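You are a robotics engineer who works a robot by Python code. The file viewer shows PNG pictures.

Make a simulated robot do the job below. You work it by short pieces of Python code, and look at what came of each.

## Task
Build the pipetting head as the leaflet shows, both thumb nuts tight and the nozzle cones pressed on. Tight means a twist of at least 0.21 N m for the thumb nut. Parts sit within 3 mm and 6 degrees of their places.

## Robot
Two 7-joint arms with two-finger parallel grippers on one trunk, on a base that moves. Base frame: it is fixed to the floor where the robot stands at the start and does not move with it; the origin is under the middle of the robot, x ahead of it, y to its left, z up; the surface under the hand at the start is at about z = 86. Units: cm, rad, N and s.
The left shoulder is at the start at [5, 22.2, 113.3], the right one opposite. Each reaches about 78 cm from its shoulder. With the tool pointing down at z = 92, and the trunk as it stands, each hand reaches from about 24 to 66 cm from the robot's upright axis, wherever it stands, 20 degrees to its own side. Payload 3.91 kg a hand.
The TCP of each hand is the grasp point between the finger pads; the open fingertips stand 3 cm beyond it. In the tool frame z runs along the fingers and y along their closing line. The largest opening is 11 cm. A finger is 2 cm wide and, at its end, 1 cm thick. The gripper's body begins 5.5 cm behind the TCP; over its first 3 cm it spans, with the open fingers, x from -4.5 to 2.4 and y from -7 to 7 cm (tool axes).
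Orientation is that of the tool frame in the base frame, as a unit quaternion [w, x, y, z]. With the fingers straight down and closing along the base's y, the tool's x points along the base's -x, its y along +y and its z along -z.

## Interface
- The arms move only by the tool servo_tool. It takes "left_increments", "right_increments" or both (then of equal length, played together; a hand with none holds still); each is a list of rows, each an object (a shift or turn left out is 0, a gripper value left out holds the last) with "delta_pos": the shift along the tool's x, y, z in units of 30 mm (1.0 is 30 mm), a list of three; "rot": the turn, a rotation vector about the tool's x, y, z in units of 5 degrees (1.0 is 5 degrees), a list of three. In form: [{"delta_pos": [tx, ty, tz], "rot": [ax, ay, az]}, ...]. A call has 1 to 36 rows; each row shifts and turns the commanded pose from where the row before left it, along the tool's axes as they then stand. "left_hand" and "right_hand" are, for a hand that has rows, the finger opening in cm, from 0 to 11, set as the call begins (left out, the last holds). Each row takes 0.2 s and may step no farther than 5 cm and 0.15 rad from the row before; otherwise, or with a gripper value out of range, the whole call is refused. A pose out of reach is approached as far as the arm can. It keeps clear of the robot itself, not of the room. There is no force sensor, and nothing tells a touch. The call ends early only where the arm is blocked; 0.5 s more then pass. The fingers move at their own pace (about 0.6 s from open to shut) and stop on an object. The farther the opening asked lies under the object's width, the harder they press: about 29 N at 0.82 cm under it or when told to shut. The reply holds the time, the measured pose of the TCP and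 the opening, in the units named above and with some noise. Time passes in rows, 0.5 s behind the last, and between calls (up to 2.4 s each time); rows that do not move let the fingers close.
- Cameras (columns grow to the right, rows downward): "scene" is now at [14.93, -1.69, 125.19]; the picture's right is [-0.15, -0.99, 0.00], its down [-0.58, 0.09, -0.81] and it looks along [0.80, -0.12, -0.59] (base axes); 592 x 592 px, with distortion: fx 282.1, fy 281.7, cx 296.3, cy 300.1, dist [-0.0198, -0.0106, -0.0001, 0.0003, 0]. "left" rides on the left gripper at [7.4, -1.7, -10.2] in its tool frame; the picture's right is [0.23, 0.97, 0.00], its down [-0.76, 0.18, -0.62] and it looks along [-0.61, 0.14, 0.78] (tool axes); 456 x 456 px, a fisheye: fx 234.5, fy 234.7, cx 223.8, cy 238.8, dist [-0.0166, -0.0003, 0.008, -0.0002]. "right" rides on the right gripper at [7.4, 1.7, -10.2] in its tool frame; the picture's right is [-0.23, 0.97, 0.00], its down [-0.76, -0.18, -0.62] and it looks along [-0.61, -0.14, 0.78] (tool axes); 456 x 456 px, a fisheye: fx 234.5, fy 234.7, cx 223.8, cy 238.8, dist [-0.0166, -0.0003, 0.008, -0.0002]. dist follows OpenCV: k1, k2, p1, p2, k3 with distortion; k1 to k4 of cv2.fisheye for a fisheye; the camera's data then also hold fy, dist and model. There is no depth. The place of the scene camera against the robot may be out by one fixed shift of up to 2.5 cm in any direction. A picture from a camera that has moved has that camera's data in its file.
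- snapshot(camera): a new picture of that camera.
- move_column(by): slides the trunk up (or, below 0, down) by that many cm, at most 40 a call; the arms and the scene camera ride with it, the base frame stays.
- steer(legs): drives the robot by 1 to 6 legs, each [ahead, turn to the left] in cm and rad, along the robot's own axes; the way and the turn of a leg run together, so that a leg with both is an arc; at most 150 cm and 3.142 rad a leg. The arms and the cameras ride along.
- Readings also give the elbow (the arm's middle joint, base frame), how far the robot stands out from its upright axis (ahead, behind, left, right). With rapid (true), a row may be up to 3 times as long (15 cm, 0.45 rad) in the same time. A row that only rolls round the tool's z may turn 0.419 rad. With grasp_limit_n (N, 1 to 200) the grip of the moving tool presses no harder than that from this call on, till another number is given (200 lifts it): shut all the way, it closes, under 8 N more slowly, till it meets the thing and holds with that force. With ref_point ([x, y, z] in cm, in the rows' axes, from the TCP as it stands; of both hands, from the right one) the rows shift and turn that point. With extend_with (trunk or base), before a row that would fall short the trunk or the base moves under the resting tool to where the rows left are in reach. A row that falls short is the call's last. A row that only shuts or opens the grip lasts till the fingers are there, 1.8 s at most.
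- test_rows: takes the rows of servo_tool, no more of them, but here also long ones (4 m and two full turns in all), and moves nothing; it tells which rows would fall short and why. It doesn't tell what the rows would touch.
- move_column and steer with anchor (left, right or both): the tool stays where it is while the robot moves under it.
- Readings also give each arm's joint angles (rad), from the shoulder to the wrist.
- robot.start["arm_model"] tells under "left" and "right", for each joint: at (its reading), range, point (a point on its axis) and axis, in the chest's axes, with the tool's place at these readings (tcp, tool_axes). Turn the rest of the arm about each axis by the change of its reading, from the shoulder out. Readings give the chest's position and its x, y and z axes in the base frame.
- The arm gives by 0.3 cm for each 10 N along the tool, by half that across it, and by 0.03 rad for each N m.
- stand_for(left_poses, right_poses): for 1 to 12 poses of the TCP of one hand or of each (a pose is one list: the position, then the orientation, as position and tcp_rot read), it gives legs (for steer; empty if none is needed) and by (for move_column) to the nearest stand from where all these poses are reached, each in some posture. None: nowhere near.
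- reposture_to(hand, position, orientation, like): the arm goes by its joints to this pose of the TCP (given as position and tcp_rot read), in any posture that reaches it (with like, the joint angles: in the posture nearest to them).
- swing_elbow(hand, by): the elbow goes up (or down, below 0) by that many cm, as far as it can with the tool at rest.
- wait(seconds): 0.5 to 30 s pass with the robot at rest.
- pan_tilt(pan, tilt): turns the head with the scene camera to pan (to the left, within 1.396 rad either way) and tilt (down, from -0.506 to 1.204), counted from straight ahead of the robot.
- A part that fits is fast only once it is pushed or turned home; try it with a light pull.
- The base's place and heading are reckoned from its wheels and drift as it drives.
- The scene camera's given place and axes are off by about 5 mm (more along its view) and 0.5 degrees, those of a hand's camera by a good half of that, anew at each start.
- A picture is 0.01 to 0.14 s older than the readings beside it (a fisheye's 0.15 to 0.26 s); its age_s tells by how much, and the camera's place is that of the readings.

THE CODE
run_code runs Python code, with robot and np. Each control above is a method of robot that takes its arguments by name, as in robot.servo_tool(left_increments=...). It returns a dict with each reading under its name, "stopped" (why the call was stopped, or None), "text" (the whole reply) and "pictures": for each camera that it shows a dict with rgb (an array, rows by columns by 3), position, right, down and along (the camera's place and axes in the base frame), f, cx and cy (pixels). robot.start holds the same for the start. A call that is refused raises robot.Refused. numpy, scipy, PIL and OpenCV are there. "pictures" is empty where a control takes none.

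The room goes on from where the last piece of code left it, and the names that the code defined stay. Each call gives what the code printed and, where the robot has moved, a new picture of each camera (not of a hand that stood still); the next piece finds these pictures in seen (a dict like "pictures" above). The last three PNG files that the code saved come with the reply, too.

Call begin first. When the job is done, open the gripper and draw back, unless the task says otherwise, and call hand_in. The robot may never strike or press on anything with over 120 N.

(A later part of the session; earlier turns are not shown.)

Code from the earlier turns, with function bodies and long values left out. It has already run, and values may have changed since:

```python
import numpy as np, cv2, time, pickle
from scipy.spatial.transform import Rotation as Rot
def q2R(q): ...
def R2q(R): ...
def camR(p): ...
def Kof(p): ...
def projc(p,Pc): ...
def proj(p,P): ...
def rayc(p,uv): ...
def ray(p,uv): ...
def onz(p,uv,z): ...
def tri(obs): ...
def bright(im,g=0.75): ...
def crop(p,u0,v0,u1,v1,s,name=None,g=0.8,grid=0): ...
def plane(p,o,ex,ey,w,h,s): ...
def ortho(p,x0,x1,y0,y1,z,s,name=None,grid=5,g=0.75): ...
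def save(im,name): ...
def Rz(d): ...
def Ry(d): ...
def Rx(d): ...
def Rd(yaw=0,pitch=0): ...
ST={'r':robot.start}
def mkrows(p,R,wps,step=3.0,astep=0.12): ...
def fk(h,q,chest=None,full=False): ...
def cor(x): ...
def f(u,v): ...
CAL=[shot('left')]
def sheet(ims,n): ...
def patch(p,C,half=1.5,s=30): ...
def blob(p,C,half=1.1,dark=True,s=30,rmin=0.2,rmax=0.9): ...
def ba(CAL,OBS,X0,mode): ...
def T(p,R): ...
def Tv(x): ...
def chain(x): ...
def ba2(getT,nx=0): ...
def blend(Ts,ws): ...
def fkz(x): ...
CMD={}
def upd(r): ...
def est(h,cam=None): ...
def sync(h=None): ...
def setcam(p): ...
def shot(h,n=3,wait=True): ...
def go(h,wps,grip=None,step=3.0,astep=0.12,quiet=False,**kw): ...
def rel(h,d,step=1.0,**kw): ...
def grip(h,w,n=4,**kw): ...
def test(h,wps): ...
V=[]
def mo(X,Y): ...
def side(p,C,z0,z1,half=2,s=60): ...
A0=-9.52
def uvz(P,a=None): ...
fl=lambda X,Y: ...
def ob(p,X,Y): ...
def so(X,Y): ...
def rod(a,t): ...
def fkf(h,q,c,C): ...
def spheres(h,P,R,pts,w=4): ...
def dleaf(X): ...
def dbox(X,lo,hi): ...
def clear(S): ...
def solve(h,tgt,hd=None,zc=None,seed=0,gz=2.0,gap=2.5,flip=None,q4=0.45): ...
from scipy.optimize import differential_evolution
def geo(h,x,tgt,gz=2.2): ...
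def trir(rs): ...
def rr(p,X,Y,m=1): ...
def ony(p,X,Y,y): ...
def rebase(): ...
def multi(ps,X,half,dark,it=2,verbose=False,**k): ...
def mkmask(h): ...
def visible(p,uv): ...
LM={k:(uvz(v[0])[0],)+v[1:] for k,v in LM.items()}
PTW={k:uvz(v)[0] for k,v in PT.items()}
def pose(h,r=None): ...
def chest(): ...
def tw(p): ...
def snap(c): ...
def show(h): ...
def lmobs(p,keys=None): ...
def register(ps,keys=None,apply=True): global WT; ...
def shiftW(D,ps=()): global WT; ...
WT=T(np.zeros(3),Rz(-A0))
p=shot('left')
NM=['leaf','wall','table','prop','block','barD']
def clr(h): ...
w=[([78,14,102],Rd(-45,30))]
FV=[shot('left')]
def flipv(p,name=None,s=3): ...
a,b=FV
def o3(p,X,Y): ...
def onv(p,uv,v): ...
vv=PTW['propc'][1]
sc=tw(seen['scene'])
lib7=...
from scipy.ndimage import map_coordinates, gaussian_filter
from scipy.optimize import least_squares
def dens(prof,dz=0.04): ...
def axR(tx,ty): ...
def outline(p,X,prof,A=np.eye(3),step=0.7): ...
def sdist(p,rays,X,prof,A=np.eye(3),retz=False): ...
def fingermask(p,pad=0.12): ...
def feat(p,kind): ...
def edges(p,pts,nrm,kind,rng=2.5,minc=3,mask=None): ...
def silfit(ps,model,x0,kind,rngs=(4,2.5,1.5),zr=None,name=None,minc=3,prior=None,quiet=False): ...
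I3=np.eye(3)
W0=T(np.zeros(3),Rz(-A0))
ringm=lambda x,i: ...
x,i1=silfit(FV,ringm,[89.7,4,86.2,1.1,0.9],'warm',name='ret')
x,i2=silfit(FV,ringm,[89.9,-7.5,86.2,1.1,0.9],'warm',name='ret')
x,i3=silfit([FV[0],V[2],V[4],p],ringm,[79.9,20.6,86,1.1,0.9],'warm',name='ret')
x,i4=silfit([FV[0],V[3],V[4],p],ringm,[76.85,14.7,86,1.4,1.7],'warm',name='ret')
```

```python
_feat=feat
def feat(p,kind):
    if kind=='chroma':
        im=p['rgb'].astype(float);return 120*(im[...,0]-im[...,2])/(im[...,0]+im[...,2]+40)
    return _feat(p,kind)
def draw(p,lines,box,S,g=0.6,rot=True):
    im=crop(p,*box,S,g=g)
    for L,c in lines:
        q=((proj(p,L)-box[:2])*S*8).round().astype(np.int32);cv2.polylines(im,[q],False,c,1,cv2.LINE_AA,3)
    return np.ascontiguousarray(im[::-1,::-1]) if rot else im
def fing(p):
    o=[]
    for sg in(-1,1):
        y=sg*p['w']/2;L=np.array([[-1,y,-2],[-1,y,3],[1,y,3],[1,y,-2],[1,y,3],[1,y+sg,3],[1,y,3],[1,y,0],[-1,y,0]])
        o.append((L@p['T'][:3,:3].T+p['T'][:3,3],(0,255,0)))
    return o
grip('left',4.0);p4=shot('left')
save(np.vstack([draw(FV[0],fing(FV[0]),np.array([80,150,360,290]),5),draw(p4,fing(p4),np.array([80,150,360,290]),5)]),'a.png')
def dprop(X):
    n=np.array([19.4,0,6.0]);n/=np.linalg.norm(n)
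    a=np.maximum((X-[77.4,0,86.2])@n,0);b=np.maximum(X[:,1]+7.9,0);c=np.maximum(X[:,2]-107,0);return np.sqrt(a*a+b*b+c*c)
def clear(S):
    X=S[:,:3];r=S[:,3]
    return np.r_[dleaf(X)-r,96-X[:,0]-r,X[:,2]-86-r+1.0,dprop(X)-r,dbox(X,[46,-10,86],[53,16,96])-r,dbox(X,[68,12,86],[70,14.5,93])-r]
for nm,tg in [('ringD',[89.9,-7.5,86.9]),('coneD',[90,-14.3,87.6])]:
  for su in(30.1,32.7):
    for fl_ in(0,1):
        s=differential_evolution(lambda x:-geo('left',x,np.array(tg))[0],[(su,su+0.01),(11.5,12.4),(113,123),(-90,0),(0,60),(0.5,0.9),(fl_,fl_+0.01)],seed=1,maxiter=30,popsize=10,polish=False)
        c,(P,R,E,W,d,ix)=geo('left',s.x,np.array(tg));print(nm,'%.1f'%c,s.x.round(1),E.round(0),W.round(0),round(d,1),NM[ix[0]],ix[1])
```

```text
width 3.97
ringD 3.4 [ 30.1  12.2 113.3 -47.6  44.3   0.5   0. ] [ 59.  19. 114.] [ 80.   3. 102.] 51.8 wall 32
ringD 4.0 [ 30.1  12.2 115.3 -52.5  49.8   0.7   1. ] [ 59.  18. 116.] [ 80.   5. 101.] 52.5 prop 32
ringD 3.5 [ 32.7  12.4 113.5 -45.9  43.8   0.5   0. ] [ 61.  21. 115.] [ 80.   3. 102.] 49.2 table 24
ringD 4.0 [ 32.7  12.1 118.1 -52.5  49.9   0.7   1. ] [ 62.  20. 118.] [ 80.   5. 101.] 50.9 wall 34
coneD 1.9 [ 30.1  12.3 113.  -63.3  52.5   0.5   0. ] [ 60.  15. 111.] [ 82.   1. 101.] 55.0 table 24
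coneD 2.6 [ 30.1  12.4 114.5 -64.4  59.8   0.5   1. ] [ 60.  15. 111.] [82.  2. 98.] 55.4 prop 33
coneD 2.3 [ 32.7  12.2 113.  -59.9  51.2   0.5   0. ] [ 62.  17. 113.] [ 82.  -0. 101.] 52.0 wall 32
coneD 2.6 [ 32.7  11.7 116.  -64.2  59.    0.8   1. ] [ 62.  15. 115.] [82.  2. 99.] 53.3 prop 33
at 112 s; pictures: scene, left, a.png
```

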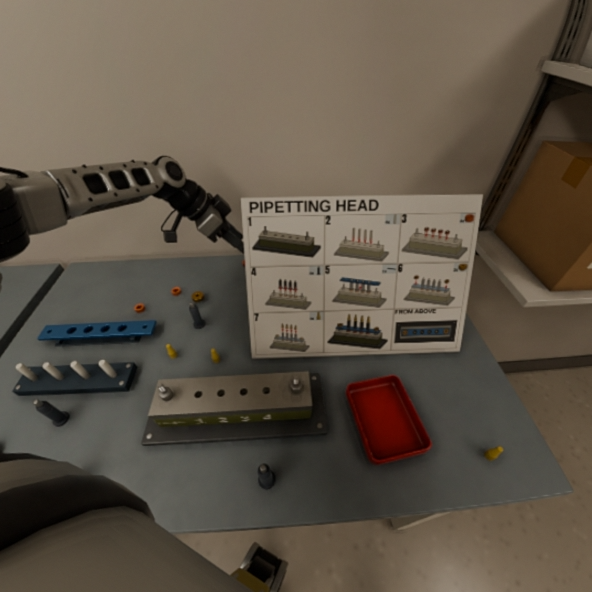

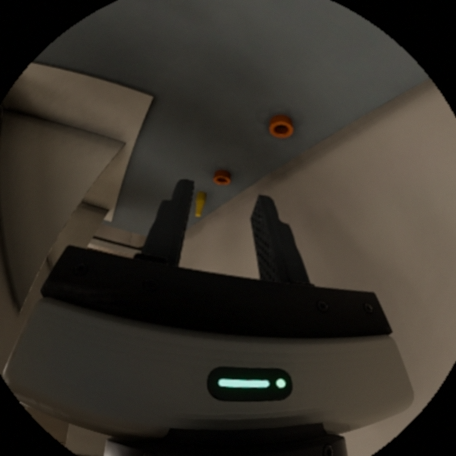

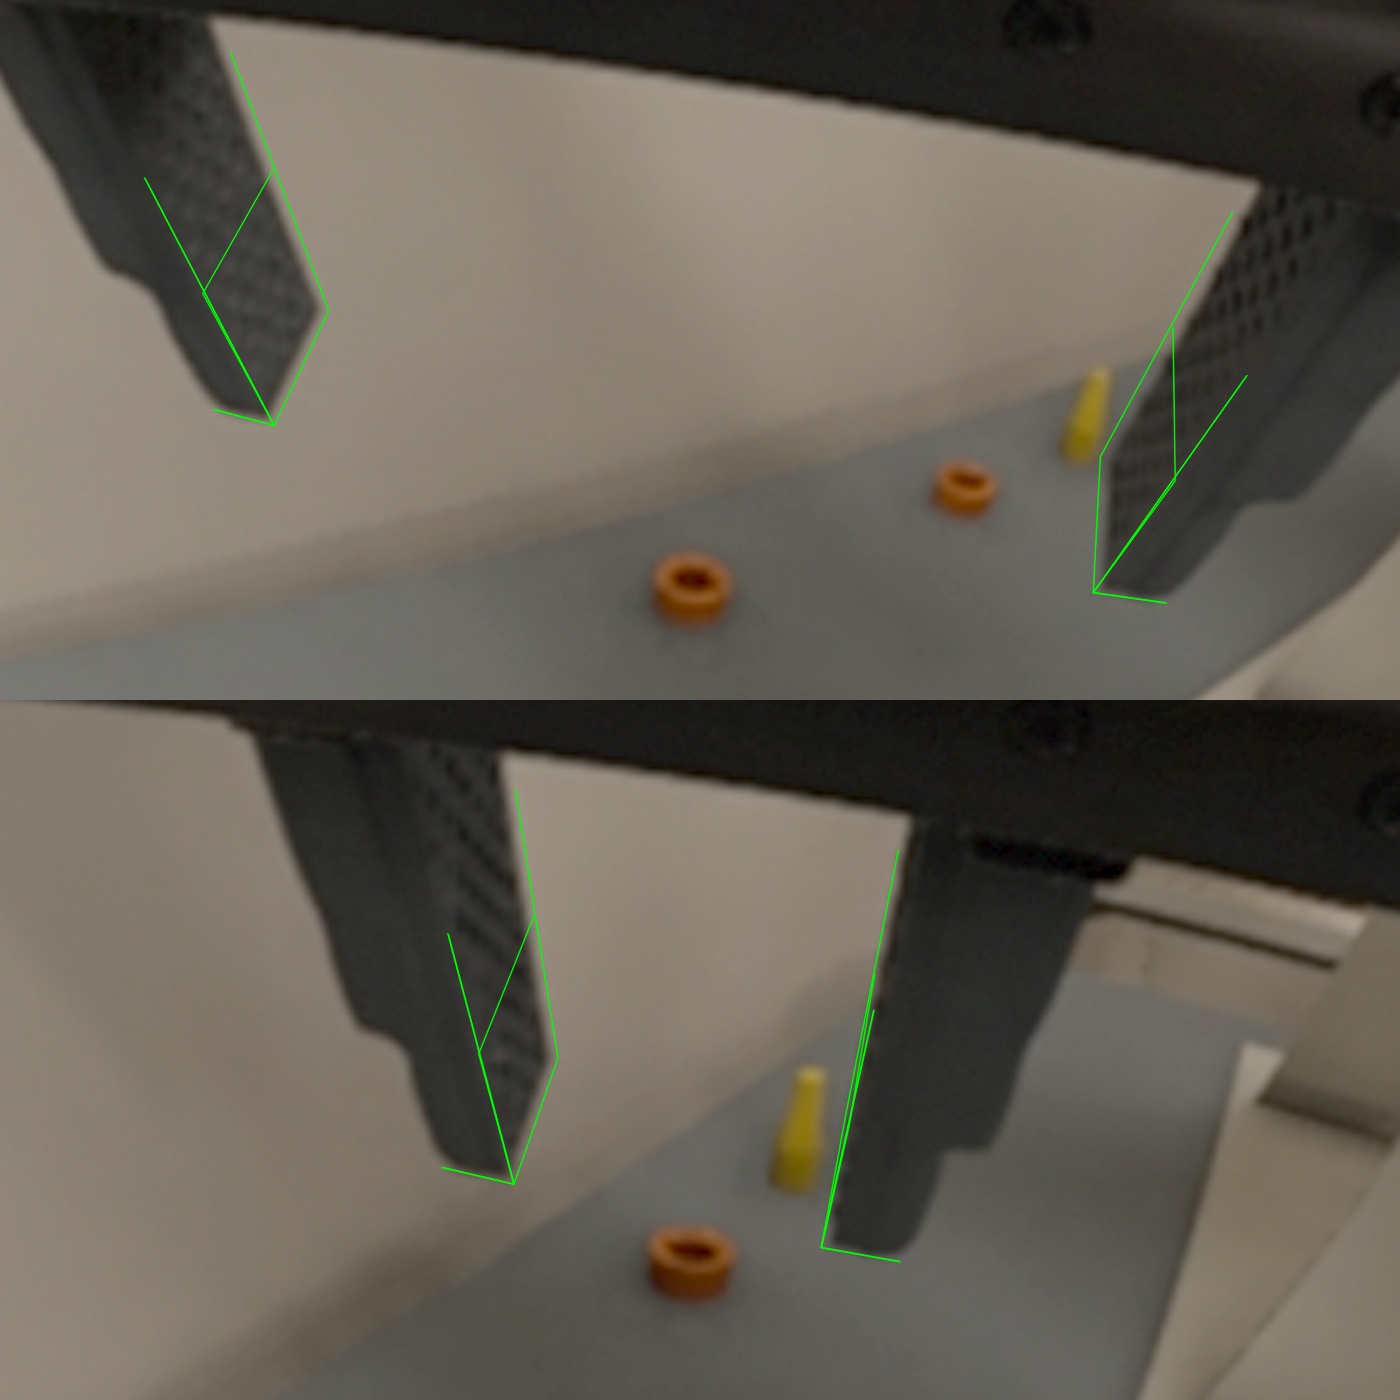

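```python
go('left',[([82,10,104],Rd(-35,25))],step=2)
r=upd(robot.move_column(by=-7));rebase();show('left');clr('left')
def tipgrasp(C,yaw,pit,zc,fwd=0.5,flip=False):
    "TCP so that the fingertips' lowest edge is at height zc, fwd behind the part's axis"
    R=Rd(yaw,pit);d=Rz(yaw)@[1,0,0]
    P=np.array([C[0],C[1],zc])-fwd*d-R@[1,0,3]
    return P,(R@Rz(180) if flip else R)
Pg,Rg=tipgrasp([89.6,4.05],-25,20,86.4,0.6);print(Pg)
test('left',[(Pg+[0,0,3],Rg),(Pg,Rg)])
go('left',[(Pg+[-1,0.5,5],Rg)],step=1.5);clr('left');A=[shot('left')]
go('left',[(Pg+[0,0,2],Rg)],step=1.0);clr('left');A.append(shot('left'))
ringm=lambda x,i:(x[:3],[(0,x[3]),(x[4],x[3])],I3)
x,i1=silfit(A+FV,ringm,[89.5,4.1,86.2,1.0,1.0],'chroma',name='ret')
ring1=lambda x,i:(x[:3],[(0,1.02),(1.0,1.02)],I3)
for q in A+FV: silfit([q],ring1,x[:3],'chroma')
save(sheet(i1,4),'a.png')
```

```text
left [ 82.1   10.07 104.06] ypr [-34.7 -25.3  -0. ] w 3.97 q [1.74, 1.297, -1.817, 1.513, 1.566, -1.052, 0.131] elb [ 52.  32. 124.] zc 122.15
  est-cmd [0.08  0.062 0.029] [-0.205 -0.226  0.265]
left [82.07 10.02 96.98] ypr [-34.8 -25.4   0. ] w 3.97 q [1.768, 1.293, -1.857, 1.511, 1.576, -1.04, 0.127] elb [ 52.  32. 117.] zc 115.39
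  clear {'leaf': (6.1, 27), 'wall': (9.5, 32), 'table': (16.2, 24), 'prop': (13.5, 26), 'block': (15.5, 1), 'barD': (8.3, 24)}
[88.978  4.34  89.561]
every row is in reach
left [87.87  4.8  94.46] ypr [-25.1 -19.7  -0.3] w 3.97 q [1.655, 0.935, -1.834, 1.077, 1.637, -1.086, 0.223] elb [ 58.  23. 116.] zc 115.39
  est-cmd [-0.125 -0.07  -0.049] [-0.1    0.364 -0.097]
  clear {'leaf': (5.5, 19), 'wall': (3.8, 32), 'table': (14.4, 40), 'prop': (11.3, 34), 'block': (14.2, 2), 'barD': (10.0, 24)}
left [88.87  4.34 91.39] ypr [-25.  -19.7  -0.2] w 3.97 q [1.571, 0.878, -1.817, 0.97, 1.655, -1.028, 0.175] elb [ 59.  22. 115.] zc 115.39
  est-cmd [-0.06   0.08  -0.135] [-0.058  0.32  -0.011]
  clear {'leaf': (5.9, 18), 'wall': (2.8, 32), 'table': (11.2, 40), 'prop': (11.2, 34), 'block': (13.2, 2), 'barD': (8.8, 24)}
fit [89.687  3.956 86.041  1.05   0.915] n [117, 138, 67, 105] med 0.021
fit [89.696  3.985 86.018] n [116] med 0.017
fit [89.598  3.987 86.053] n [138] med 0.011
fit [89.945  3.765 85.921] n [66] med 0.018
fit [89.69   3.956 85.992] n [105] med 0.012
at 120 s; pictures: scene, right, left, a.png
```

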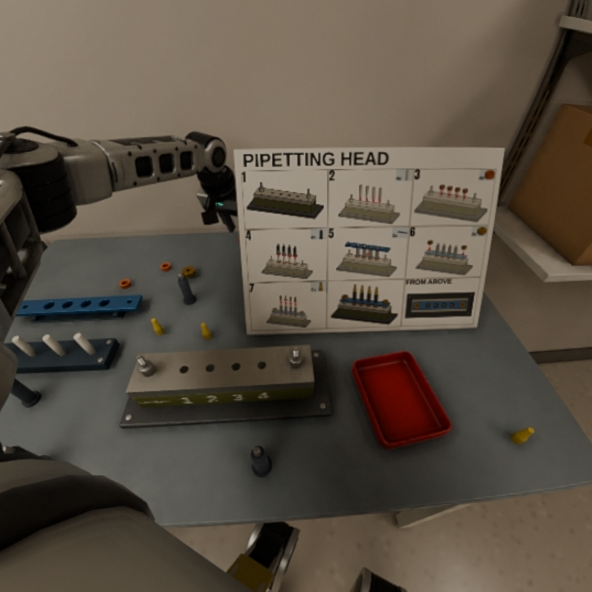

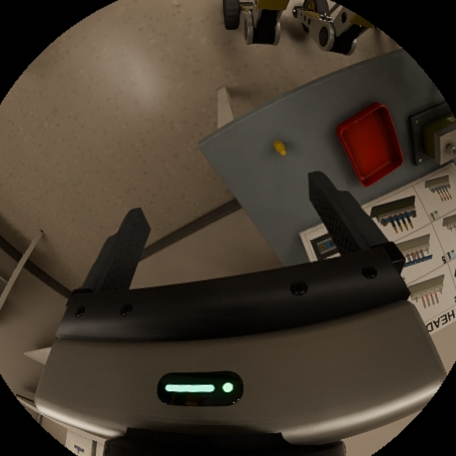

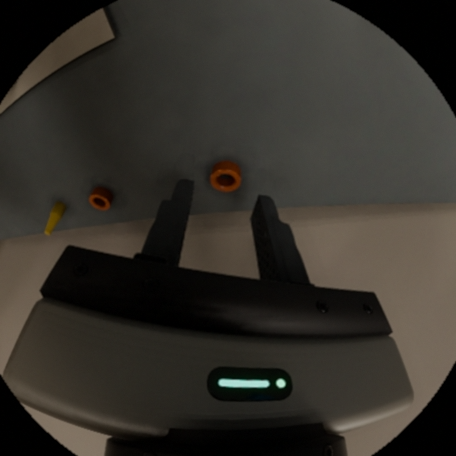

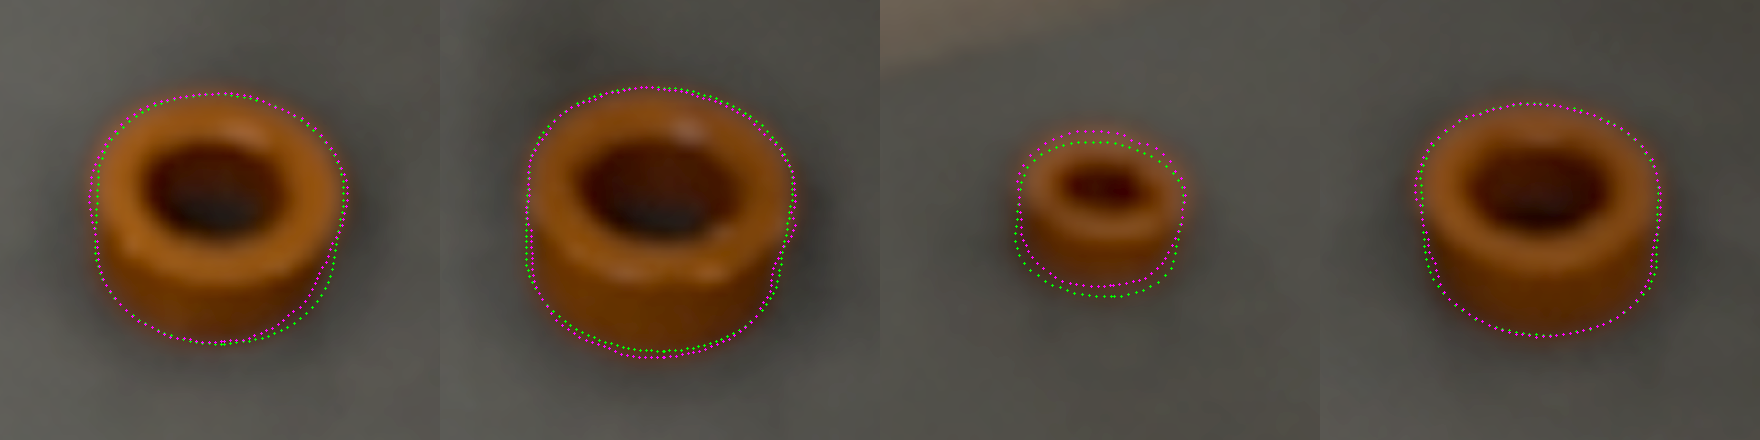

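```python
def off(h): return est(h)[:3,3]-CMD[h][0]
Pg,Rg=tipgrasp([89.65,3.97],-25,20,86.25,0.55)
go('left',[(Pg-off('left')*0.7,Rg)],step=0.5);q1=shot('left');print(q1['T'][:3,3]-Pg)
grip('left',0,n=7,grasp_limit_n=15);q2=shot('left')
rel('left',[0,0,3],step=0.7);q3=shot('left')
B=np.array([160,140,290,250])
save(np.hstack([draw(q,[],B,4.5) for q in(q1,q2,q3)]),'a.png');print(q3['w'])
```

```text
left [89.15  4.34 89.51] ypr [-25.  -19.8  -0.2] w 3.97 q [1.545, 0.852, -1.855, 0.934, 1.689, -0.976, 0.159] elb [ 59.  21. 114.] zc 115.39
  est-cmd [-0.013  0.051  0.015] [-0.066  0.28  -0.085]
[0.072 0.035 0.066]
width 1.94
left [89.3   4.37 92.57] ypr [-25.  -19.8  -0.2] w 1.94 q [1.599, 0.866, -1.836, 0.951, 1.676, -1.042, 0.162] elb [ 59.  21. 116.] zc 115.39
  est-cmd [0.169 0.103 0.061] [-0.048  0.243 -0.043]
1.94
at 126 s; pictures: scene, left, a.png
```

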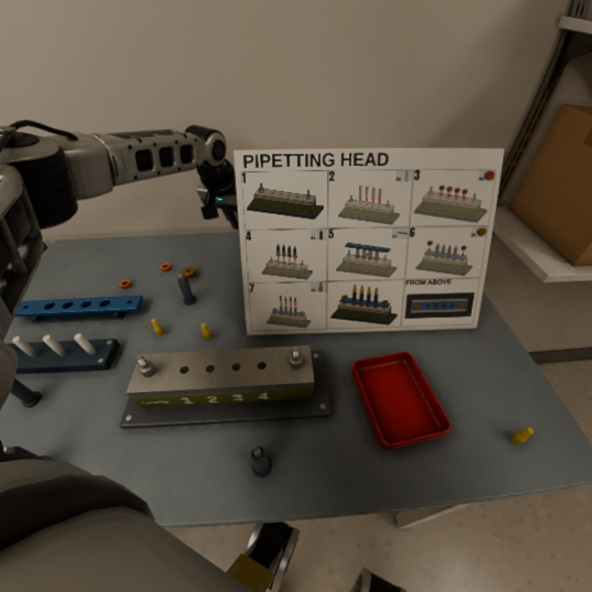

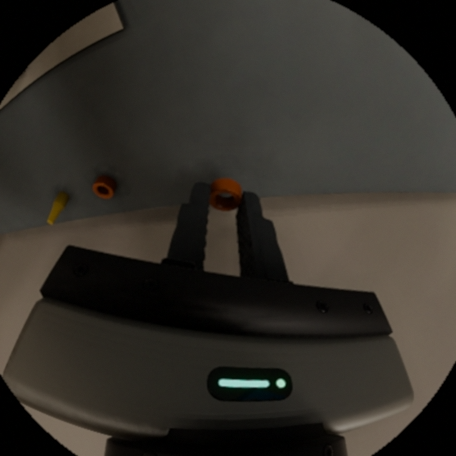

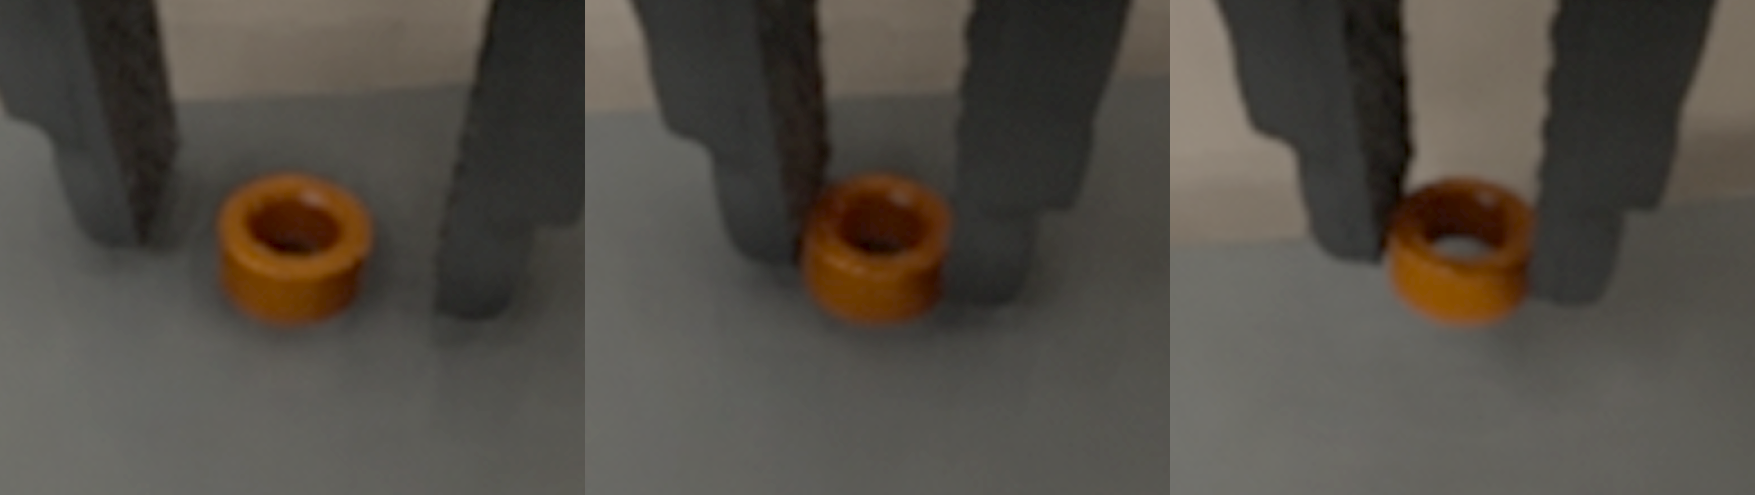

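```python
Pp,Rp=tipgrasp([50,48],25,20,86.25,0.55)
w=[([82,12,102],Rg),([62,36,103],Rd(10,20)),(Pp+[0,0,10],Rp)]
test('left',w+[(Pp,Rp)])
go('left',w,step=2.5)
go('left',[(Pp+[0,0,1.5],Rp)],step=1.5)
q=shot('left');register([q],apply=False);flipv(q,'a.png');
```

```text
every row is in reach
left [49.63 47.52 99.76] ypr [ 24.9 -20.    0.2] w 1.94 q [-0.873, 0.55, 1.716, 1.997, 1.094, -1.908, 0.127] elb [ 22.  37. 100.] zc 115.36
  est-cmd [ 0.096 -0.212  0.3  ] [ 0.124  0.089 -0.055]
left [49.39 47.68 91.12] ypr [ 24.7 -20.    0.3] w 1.94 q [-0.805, 0.396, 1.513, 1.974, 0.955, -1.698, 0.042] elb [20. 34. 97.] zc 115.36
  est-cmd [-0.057 -0.101  0.209] [ 0.156  0.057 -0.103]
numpy/_core/fromnumeric.py:3860: RuntimeWarning: Mean of empty slice.
  return _methods._mean(a, axis=axis, dtype=dtype,
numpy/_core/_methods.py:144: RuntimeWarning: invalid value encountered in scalar divide
  ret = ret.dtype.type(ret / rcount)
Traceback (most recent call last):
  File "code34", line 7, in <module>
    q=shot('left');register([q],apply=False);flipv(q,'a.png');
                   ~~~~~~~~^^^^^^^^^^^^^^^^^
ValueError: need at least one array to concatenate
at 136 s; pictures: scene, left
```

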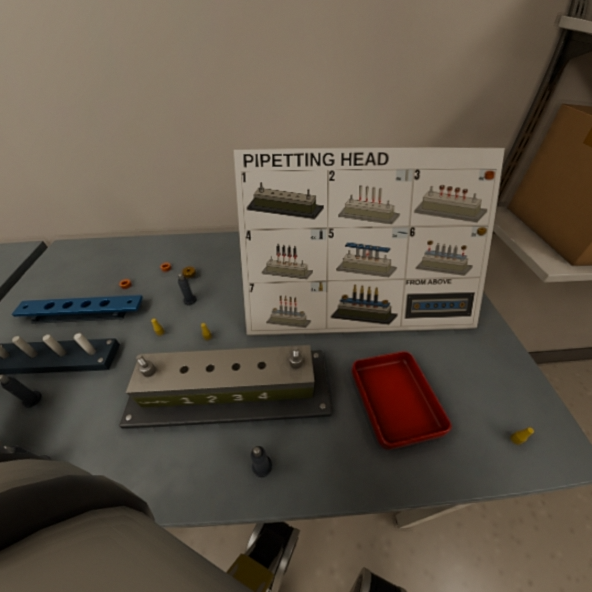

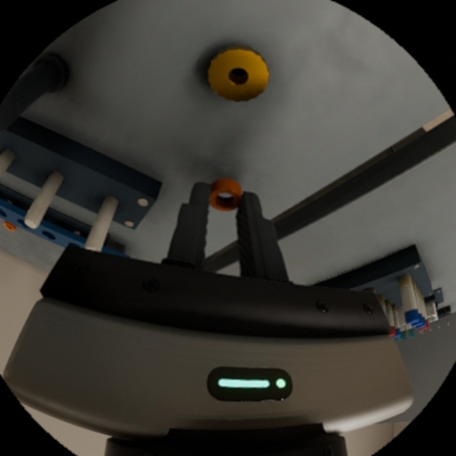

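```python
go('left',[(Pp-off('left')*0.7+[0,0,0.02],Rp)],step=0.4)
grip('left',3.6,n=4)
rel('left',[0,0,4],step=1.0);q=shot('left');flipv(q,'a.png')
RING=[(0,1.02),(1.0,1.02)]
x=silfit([q],lambda x,i:(np.r_[x[:2],86.03],RING,I3),[50,48],'chroma');PTW['ringC']=np.r_[x,86.03]
rel('left',[0,0,9],step=2.0)
r=upd(robot.swing_elbow(hand='left',by=15));show('left');print(r['text'])
```

```text
left [49.46 47.72 89.37] ypr [ 24.7 -20.    0.3] w 1.96 q [-0.792, 0.375, 1.477, 1.955, 0.929, -1.655, 0.023] elb [20. 33. 96.] zc 115.37
  est-cmd [-0.058 -0.072  0.145] [ 0.176  0.018 -0.157]
width 3.56
left [49.52 47.67 93.41] ypr [ 24.7 -20.    0.3] w 3.56 q [-0.822, 0.435, 1.562, 1.986, 0.991, -1.752, 0.065] elb [21. 35. 97.] zc 115.36
  est-cmd [ 0.009 -0.156  0.133] [ 0.179  0.03  -0.145]
fit [50.093 48.045] n [128] med 0.032
left [ 49.66  47.69 102.22] ypr [ 25. -20.   0.] w 3.56 q [-0.895, 0.611, 1.789, 1.976, 1.131, -1.972, 0.141] elb [ 23.  38. 101.] zc 115.36
  est-cmd [ 0.095 -0.053 -0.01 ] [ 0.107 -0.007 -0.142]
!! left hand out of reach, approached as far as the arm can: row 1
left [ 49.71  47.67 102.21] ypr [ 24.8 -20.    0.3] w 3.56 q [-1.145, 0.569, 1.784, 1.976, 1.293, -1.772, 0.223] elb [ 19.  39. 106.] zc 115.26
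t: 142.6
left_position: [56.75, 39.22, 102.21]
left_tcp_rot: [0.172, -0.135, 0.975, 0.026]
left_grip_width: 3.56
left_joint angles: [-1.145, 0.569, 1.784, 1.976, 1.293, -1.772, 0.223]
left_elbow: [25.45, 34.96, 105.98]
left hand out of reach, approached as far as the arm can: row 1
right_position: [23.42, -46.54, 110.69]
right_tcp_rot: [0.042, 0.246, 0.968, -0.007]
right_grip_width: 10.99
right_joint angles: [2.405, 1.18, -1.925, 2.222, 2.009, -1.663, 0.845]
right_elbow: [-5.27, -53.94, 124.67]
trunk travel left (down, up): [-39.5, 8.7]
robot x, y, heading: [14.09, -6.76, -0.671]
stands out: [36.3, 29.3, 66.1, 55.6]
chest position: [14.17, -6.7, 115.26]
chest axes: [[0.7833, -0.6216, -0.0001], [0.6216, 0.7833, 0.0], [0.0001, 0.0, 1.0]]
head pan, tilt: [0.449, 0.799]
at 143 s; pictures: scene, left, a.png
```

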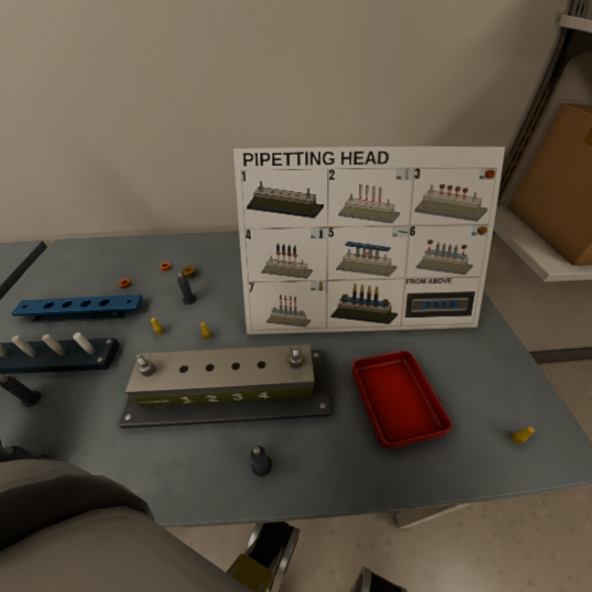

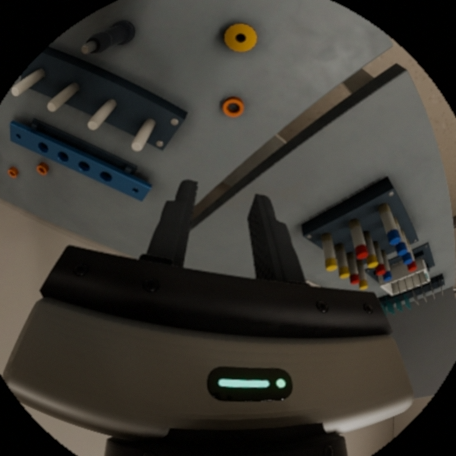

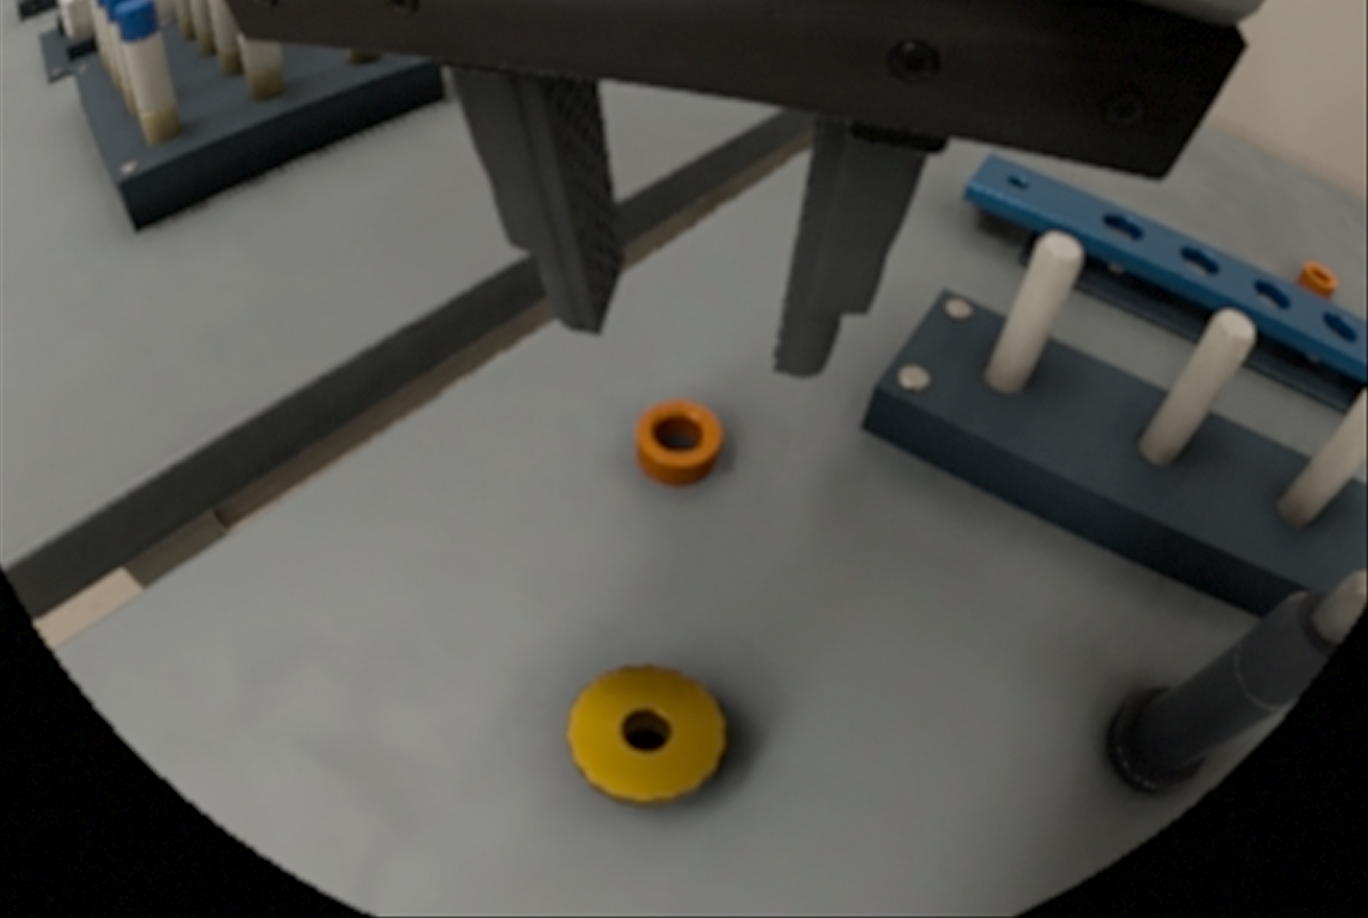

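```python
r=upd(robot.move_column(by=8));rebase()
for w in [([56,42,109],Rd(15,20)),([62,36,108],Rd(5,20)),([69,28,107],Rd(-10,20)),([75,20,106],Rd(-25,22))]:
    go('left',[w],step=2)
    if (WT@np.r_[ST['r']['left_elbow'],1])[2]<102.5:break
q=shot('left');flipv(q,'a.png');
```

```text
left [ 55.85  41.98 108.86] ypr [ 15.1 -19.7  -0.2] w 3.56 q [-0.972, 0.721, 1.606, 2.028, 1.225, -1.817, 0.262] elb [ 25.  39. 112.] zc 123.32
  est-cmd [-0.106  0.028 -0.105] [-0.246  0.201  0.112]
left [ 62.11  35.89 108.03] ypr [  5.  -19.9   0.1] w 3.56 q [-0.918, 0.897, 1.407, 2.025, 1.229, -1.735, 0.321] elb [ 30.  40. 113.] zc 123.32
  est-cmd [ 0.085 -0.08   0.027] [0.063 0.158 0.12 ]
left [ 69.19  28.23 106.95] ypr [ -9.8 -19.7   0. ] w 3.56 q [-0.792, 1.152, 1.112, 1.92, 1.278, -1.588, 0.291] elb [ 38.  40. 115.] zc 123.29
  est-cmd [ 0.184  0.179 -0.054] [-0.09   0.201  0.197]
left [ 75.03  20.03 105.99] ypr [-24.6 -21.8  -0.3] w 3.56 q [-0.75, 1.45, 0.841, 1.789, 1.428, -1.3, 0.215] elb [ 44.  39. 121.] zc 123.29
  est-cmd [-0.129  0.014  0.015] [-0.199  0.239  0.239]
at 151 s; pictures: scene, right, left, a.png
```

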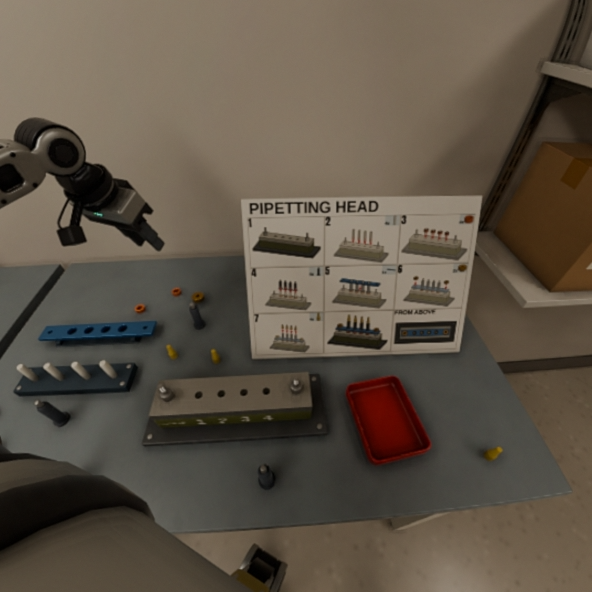

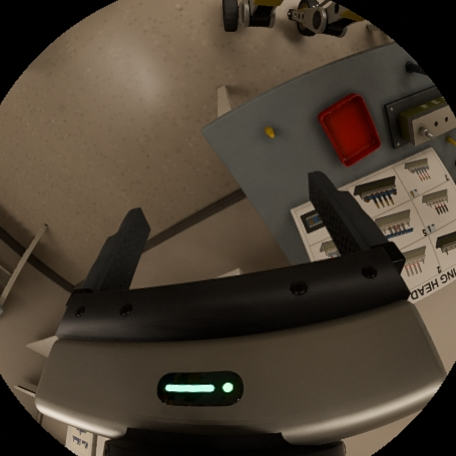

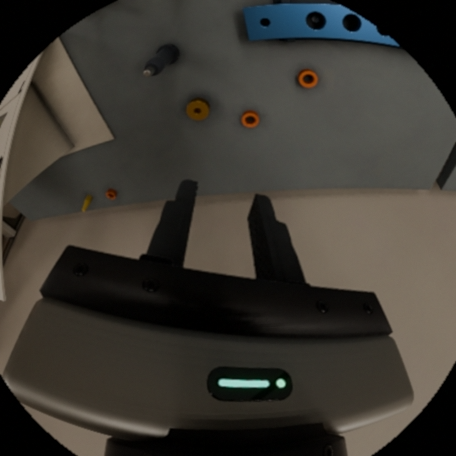

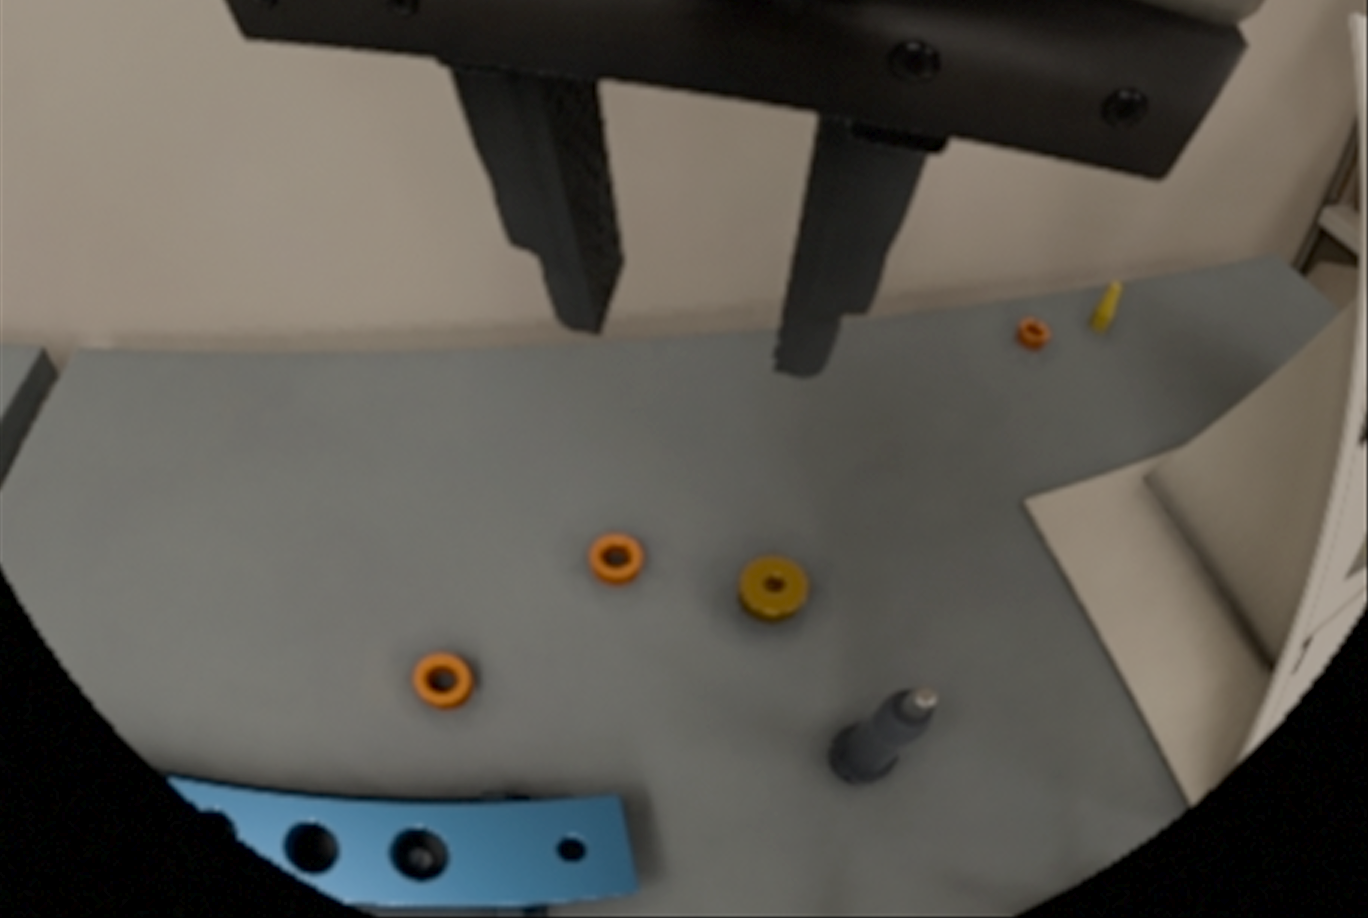

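```python
def repost(h,P,R,like):
    M=np.linalg.inv(WT)@T(np.array(P,float),R)
    r=upd(robot.reposture_to(hand=h,position=[float(x) for x in M[:3,3]],orientation=R2q(M[:3,:3]),like=[float(x) for x in like]));upd(robot.wait(seconds=0.5));sync(h);show(h);return r
q0=np.array(ST['r']['left_joint angles']);q1=np.array([1.65,1.45,-1.72,1.7,1.5,-1.2,0.2])
for t in np.linspace(0,1,6):
    P,R,pts=fkf('left',q0*(1-t)+q1*t,*chest());print(P.round(0),pts[3].round(0))
r=repost('left',[76,19,107],Rd(-25,22),q1)
```

```text
[ 75.  20. 106.] [ 44.  39. 121.]
[ 75.  17. 104.] [ 45.  38. 120.]
[ 75.  15. 103.] [ 47.  37. 120.]
[ 75.  13. 103.] [ 48.  36. 121.]
[ 76.  13. 103.] [ 49.  35. 122.]
[ 76.  14. 103.] [ 49.  35. 123.]
left [ 76.02  18.89 106.9 ] ypr [-25.4 -22.3   0.2] w 3.56 q [0.747, 1.625, -0.714, 1.751, 1.527, -1.218, 0.229] elb [ 46.  38. 124.] zc 122.41
at 157 s; pictures: scene, left
```

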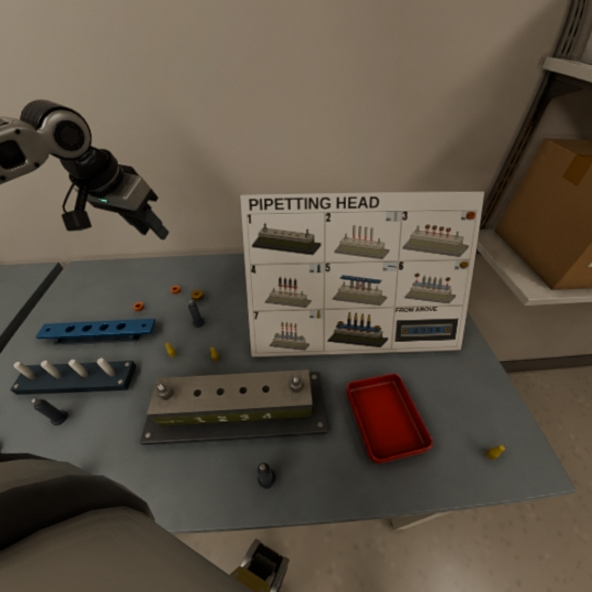

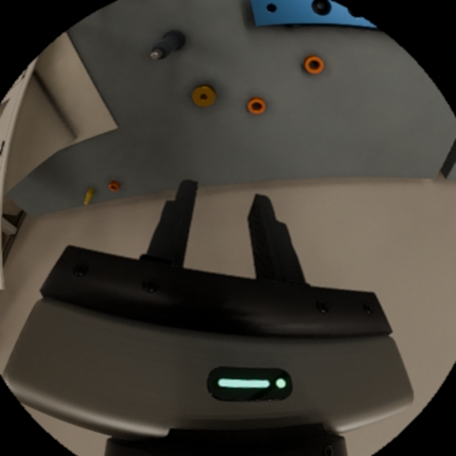

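```python
go('left',[([83,9,104],Rd(-40,32))],step=2)
r=upd(robot.move_column(by=-7));rebase();show('left');clr('left')
Pg,Rg=tipgrasp([89.9,-7.55],-48,40,86.25,0.35);print(Pg)
test('left',[(Pg+[-2,4,5],Rg),(Pg,Rg)])
go('left',[(Pg+[-2,4,4.5],Rg)],step=1.5);clr('left');A=[shot('left')]
go('left',[(Pg+[-0.5,1,2.5],Rg)],step=1.0);clr('left');A.append(shot('left'))
x,i1=silfit(A,lambda x,i:(x[:3],RING,I3),[89.9,-7.55,86.03],'chroma',name='ret')
for q in A: silfit([q],lambda x,i:(np.r_[x[:2],86.03],RING,I3),x[:2],'chroma')
flipv(A[-1],'a.png');
```

```text
left [ 83.11   9.07 104.04] ypr [-39.4 -31.6  -0. ] w 3.56 q [0.831, 1.213, -0.702, 1.501, 1.328, -1.161, -0.016] elb [ 52.  32. 117.] zc 123.17
  est-cmd [ 0.106 -0.004 -0.036] [0.293 0.374 0.523]
left [83.29  8.99 96.84] ypr [-39.9 -31.5  -0.1] w 3.56 q [0.834, 1.215, -0.705, 1.497, 1.335, -1.157, -0.026] elb [ 52.  31. 110.] zc 116.3
  clear {'leaf': (6.3, 27), 'wall': (8.6, 32), 'table': (14.7, 24), 'prop': (13.4, 26), 'block': (12.4, 2), 'barD': (7.1, 24)}
[88.888 -6.426 89.191]
every row is in reach
left [86.79 -2.24 94.03] ypr [-47.7 -40.3  -0. ] w 3.56 q [0.913, 0.894, -0.747, 1.279, 1.215, -1.014, -0.159] elb [ 56.  24. 105.] zc 116.3
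  est-cmd [-0.153  0.13   0.306] [-0.175 -0.054  0.207]
  clear {'leaf': (4.0, 21), 'wall': (5.1, 32), 'table': (9.8, 24), 'prop': (6.2, 34), 'block': (6.5, 5), 'barD': (7.5, 24)}
left [88.37 -5.39 92.05] ypr [-47.8 -40.1  -0.1] w 3.56 q [0.963, 0.763, -0.775, 1.115, 1.169, -0.979, -0.206] elb [ 57.  20. 105.] zc 116.3
  est-cmd [0.015 0.025 0.311] [-0.098 -0.062  0.164]
  clear {'leaf': (3.1, 18), 'wall': (3.4, 32), 'table': (7.8, 24), 'prop': (5.2, 34), 'block': (4.1, 5), 'barD': (7.5, 10)}
fit [89.951 -7.54  85.97 ] n [105, 130] med 0.022
fit [89.849 -7.412] n [106] med 0.020
fit [89.901 -7.502] n [130] med 0.007
at 165 s; pictures: scene, right, left, a.png
```

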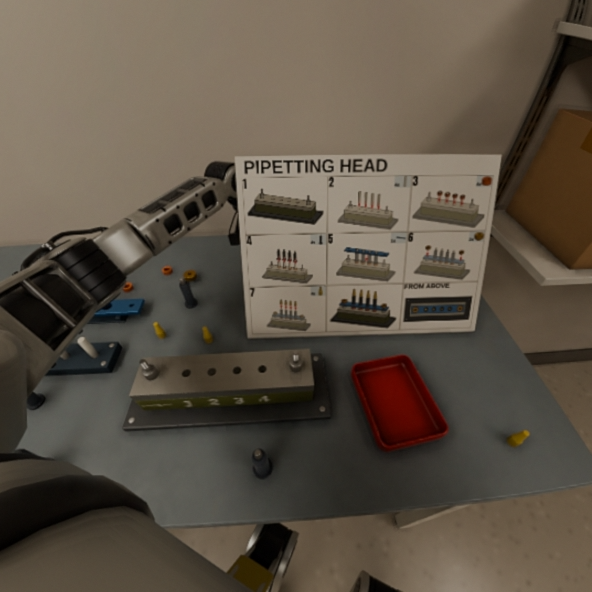

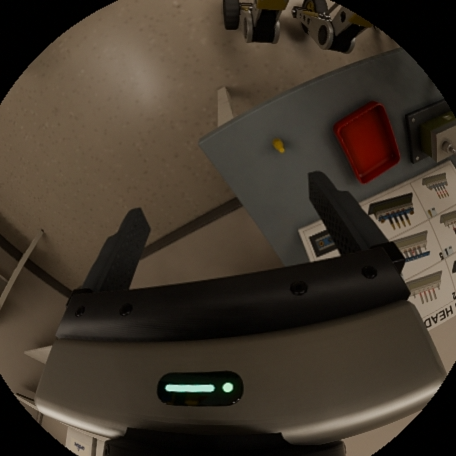

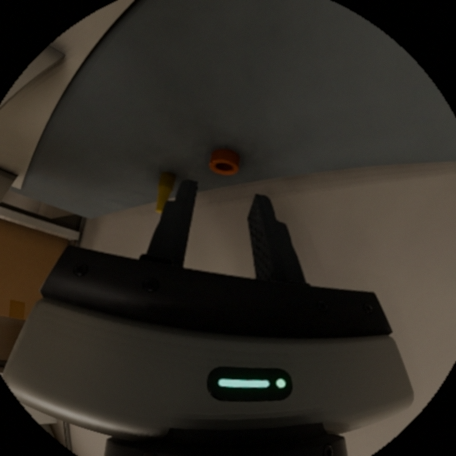

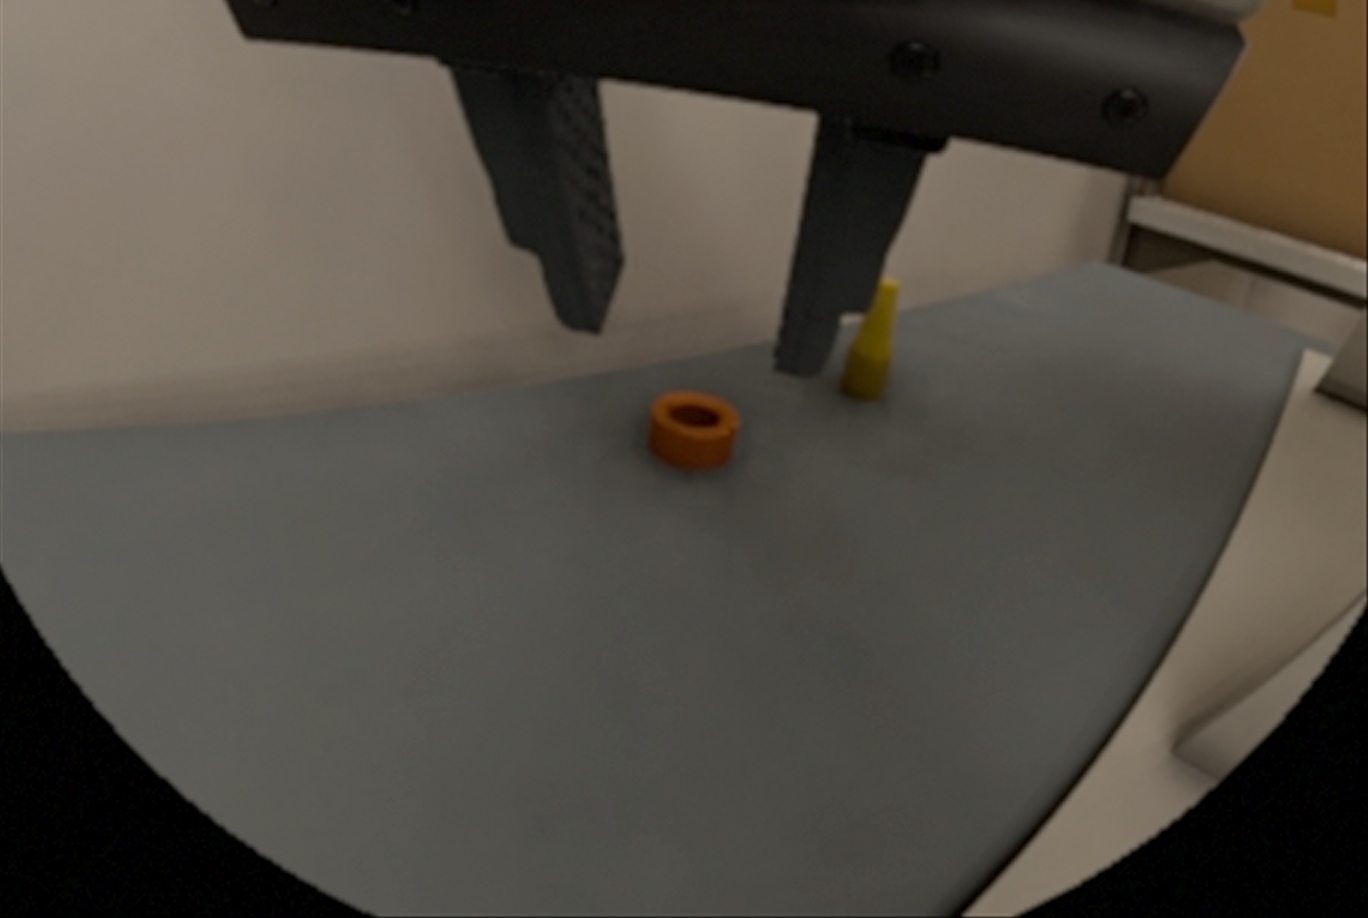

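```python
r=upd(robot.swing_elbow(hand='left',by=5));upd(robot.wait(seconds=0.5));show('left');clr('left');print(off('left'))
Pg,Rg=tipgrasp([89.92,-7.52],-48,40,86.22,0.3)
go('left',[(Pg-off('left')*0.8+[0,0,0.8],Rg)],step=0.7)
go('left',[(Pg-off('left')*0.8,Rg)],step=0.4);clr('left');q1=shot('left');print(q1['T'][:3,3]-Pg)
grip('left',0,n=7,grasp_limit_n=15);q2=shot('left')
rel('left',[-0.5,1,2.5],step=0.7);q3=shot('left')
save(np.hstack([draw(q,[],B,4.5) for q in(q1,q2,q3)]),'a.png');print(q3['w'])
```

```text
left [88.38 -5.38 92.07] ypr [-47.9 -40.3  -0.1] w 3.56 q [1.18, 0.86, -1.229, 1.115, 1.419, -0.799, -0.141] elb [ 58.  21. 109.] zc 116.42
  clear {'leaf': (3.2, 18), 'wall': (3.4, 32), 'table': (7.8, 24), 'prop': (5.2, 34), 'block': (8.8, 4), 'barD': (10.1, 24)}
[0.036 0.083 0.338]
left [88.94 -6.66 89.85] ypr [-47.8 -40.1  -0.1] w 3.56 q [1.155, 0.789, -1.225, 1.023, 1.421, -0.764, -0.18] elb [ 58.  19. 108.] zc 116.42
  est-cmd [ 0.012 -0.181  0.116] [-0.175  0.019  0.125]
left [88.99 -6.23 89.31] ypr [-47.9 -40.3  -0.1] w 3.56 q [1.178, 0.801, -1.286, 1.021, 1.464, -0.733, -0.187] elb [ 58.  20. 108.] zc 116.36
  est-cmd [ 0.04  -0.028  0.255] [-0.219 -0.119  0.108]
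  clear {'leaf': (3.3, 17), 'wall': (2.9, 32), 'table': (5.2, 24), 'prop': (4.6, 34), 'block': (7.9, 4), 'barD': (8.8, 14)}
[0.027 0.115 0.123]
width 1.9
left [88.44 -5.3  91.77] ypr [-47.9 -40.3  -0.1] w 1.9 q [1.204, 0.864, -1.274, 1.11, 1.449, -0.782, -0.145] elb [ 58.  21. 109.] zc 116.36
  est-cmd [ 0.037 -0.016  0.221] [-0.187 -0.074  0.122]
1.9
at 174 s; pictures: scene, left, a.png
```

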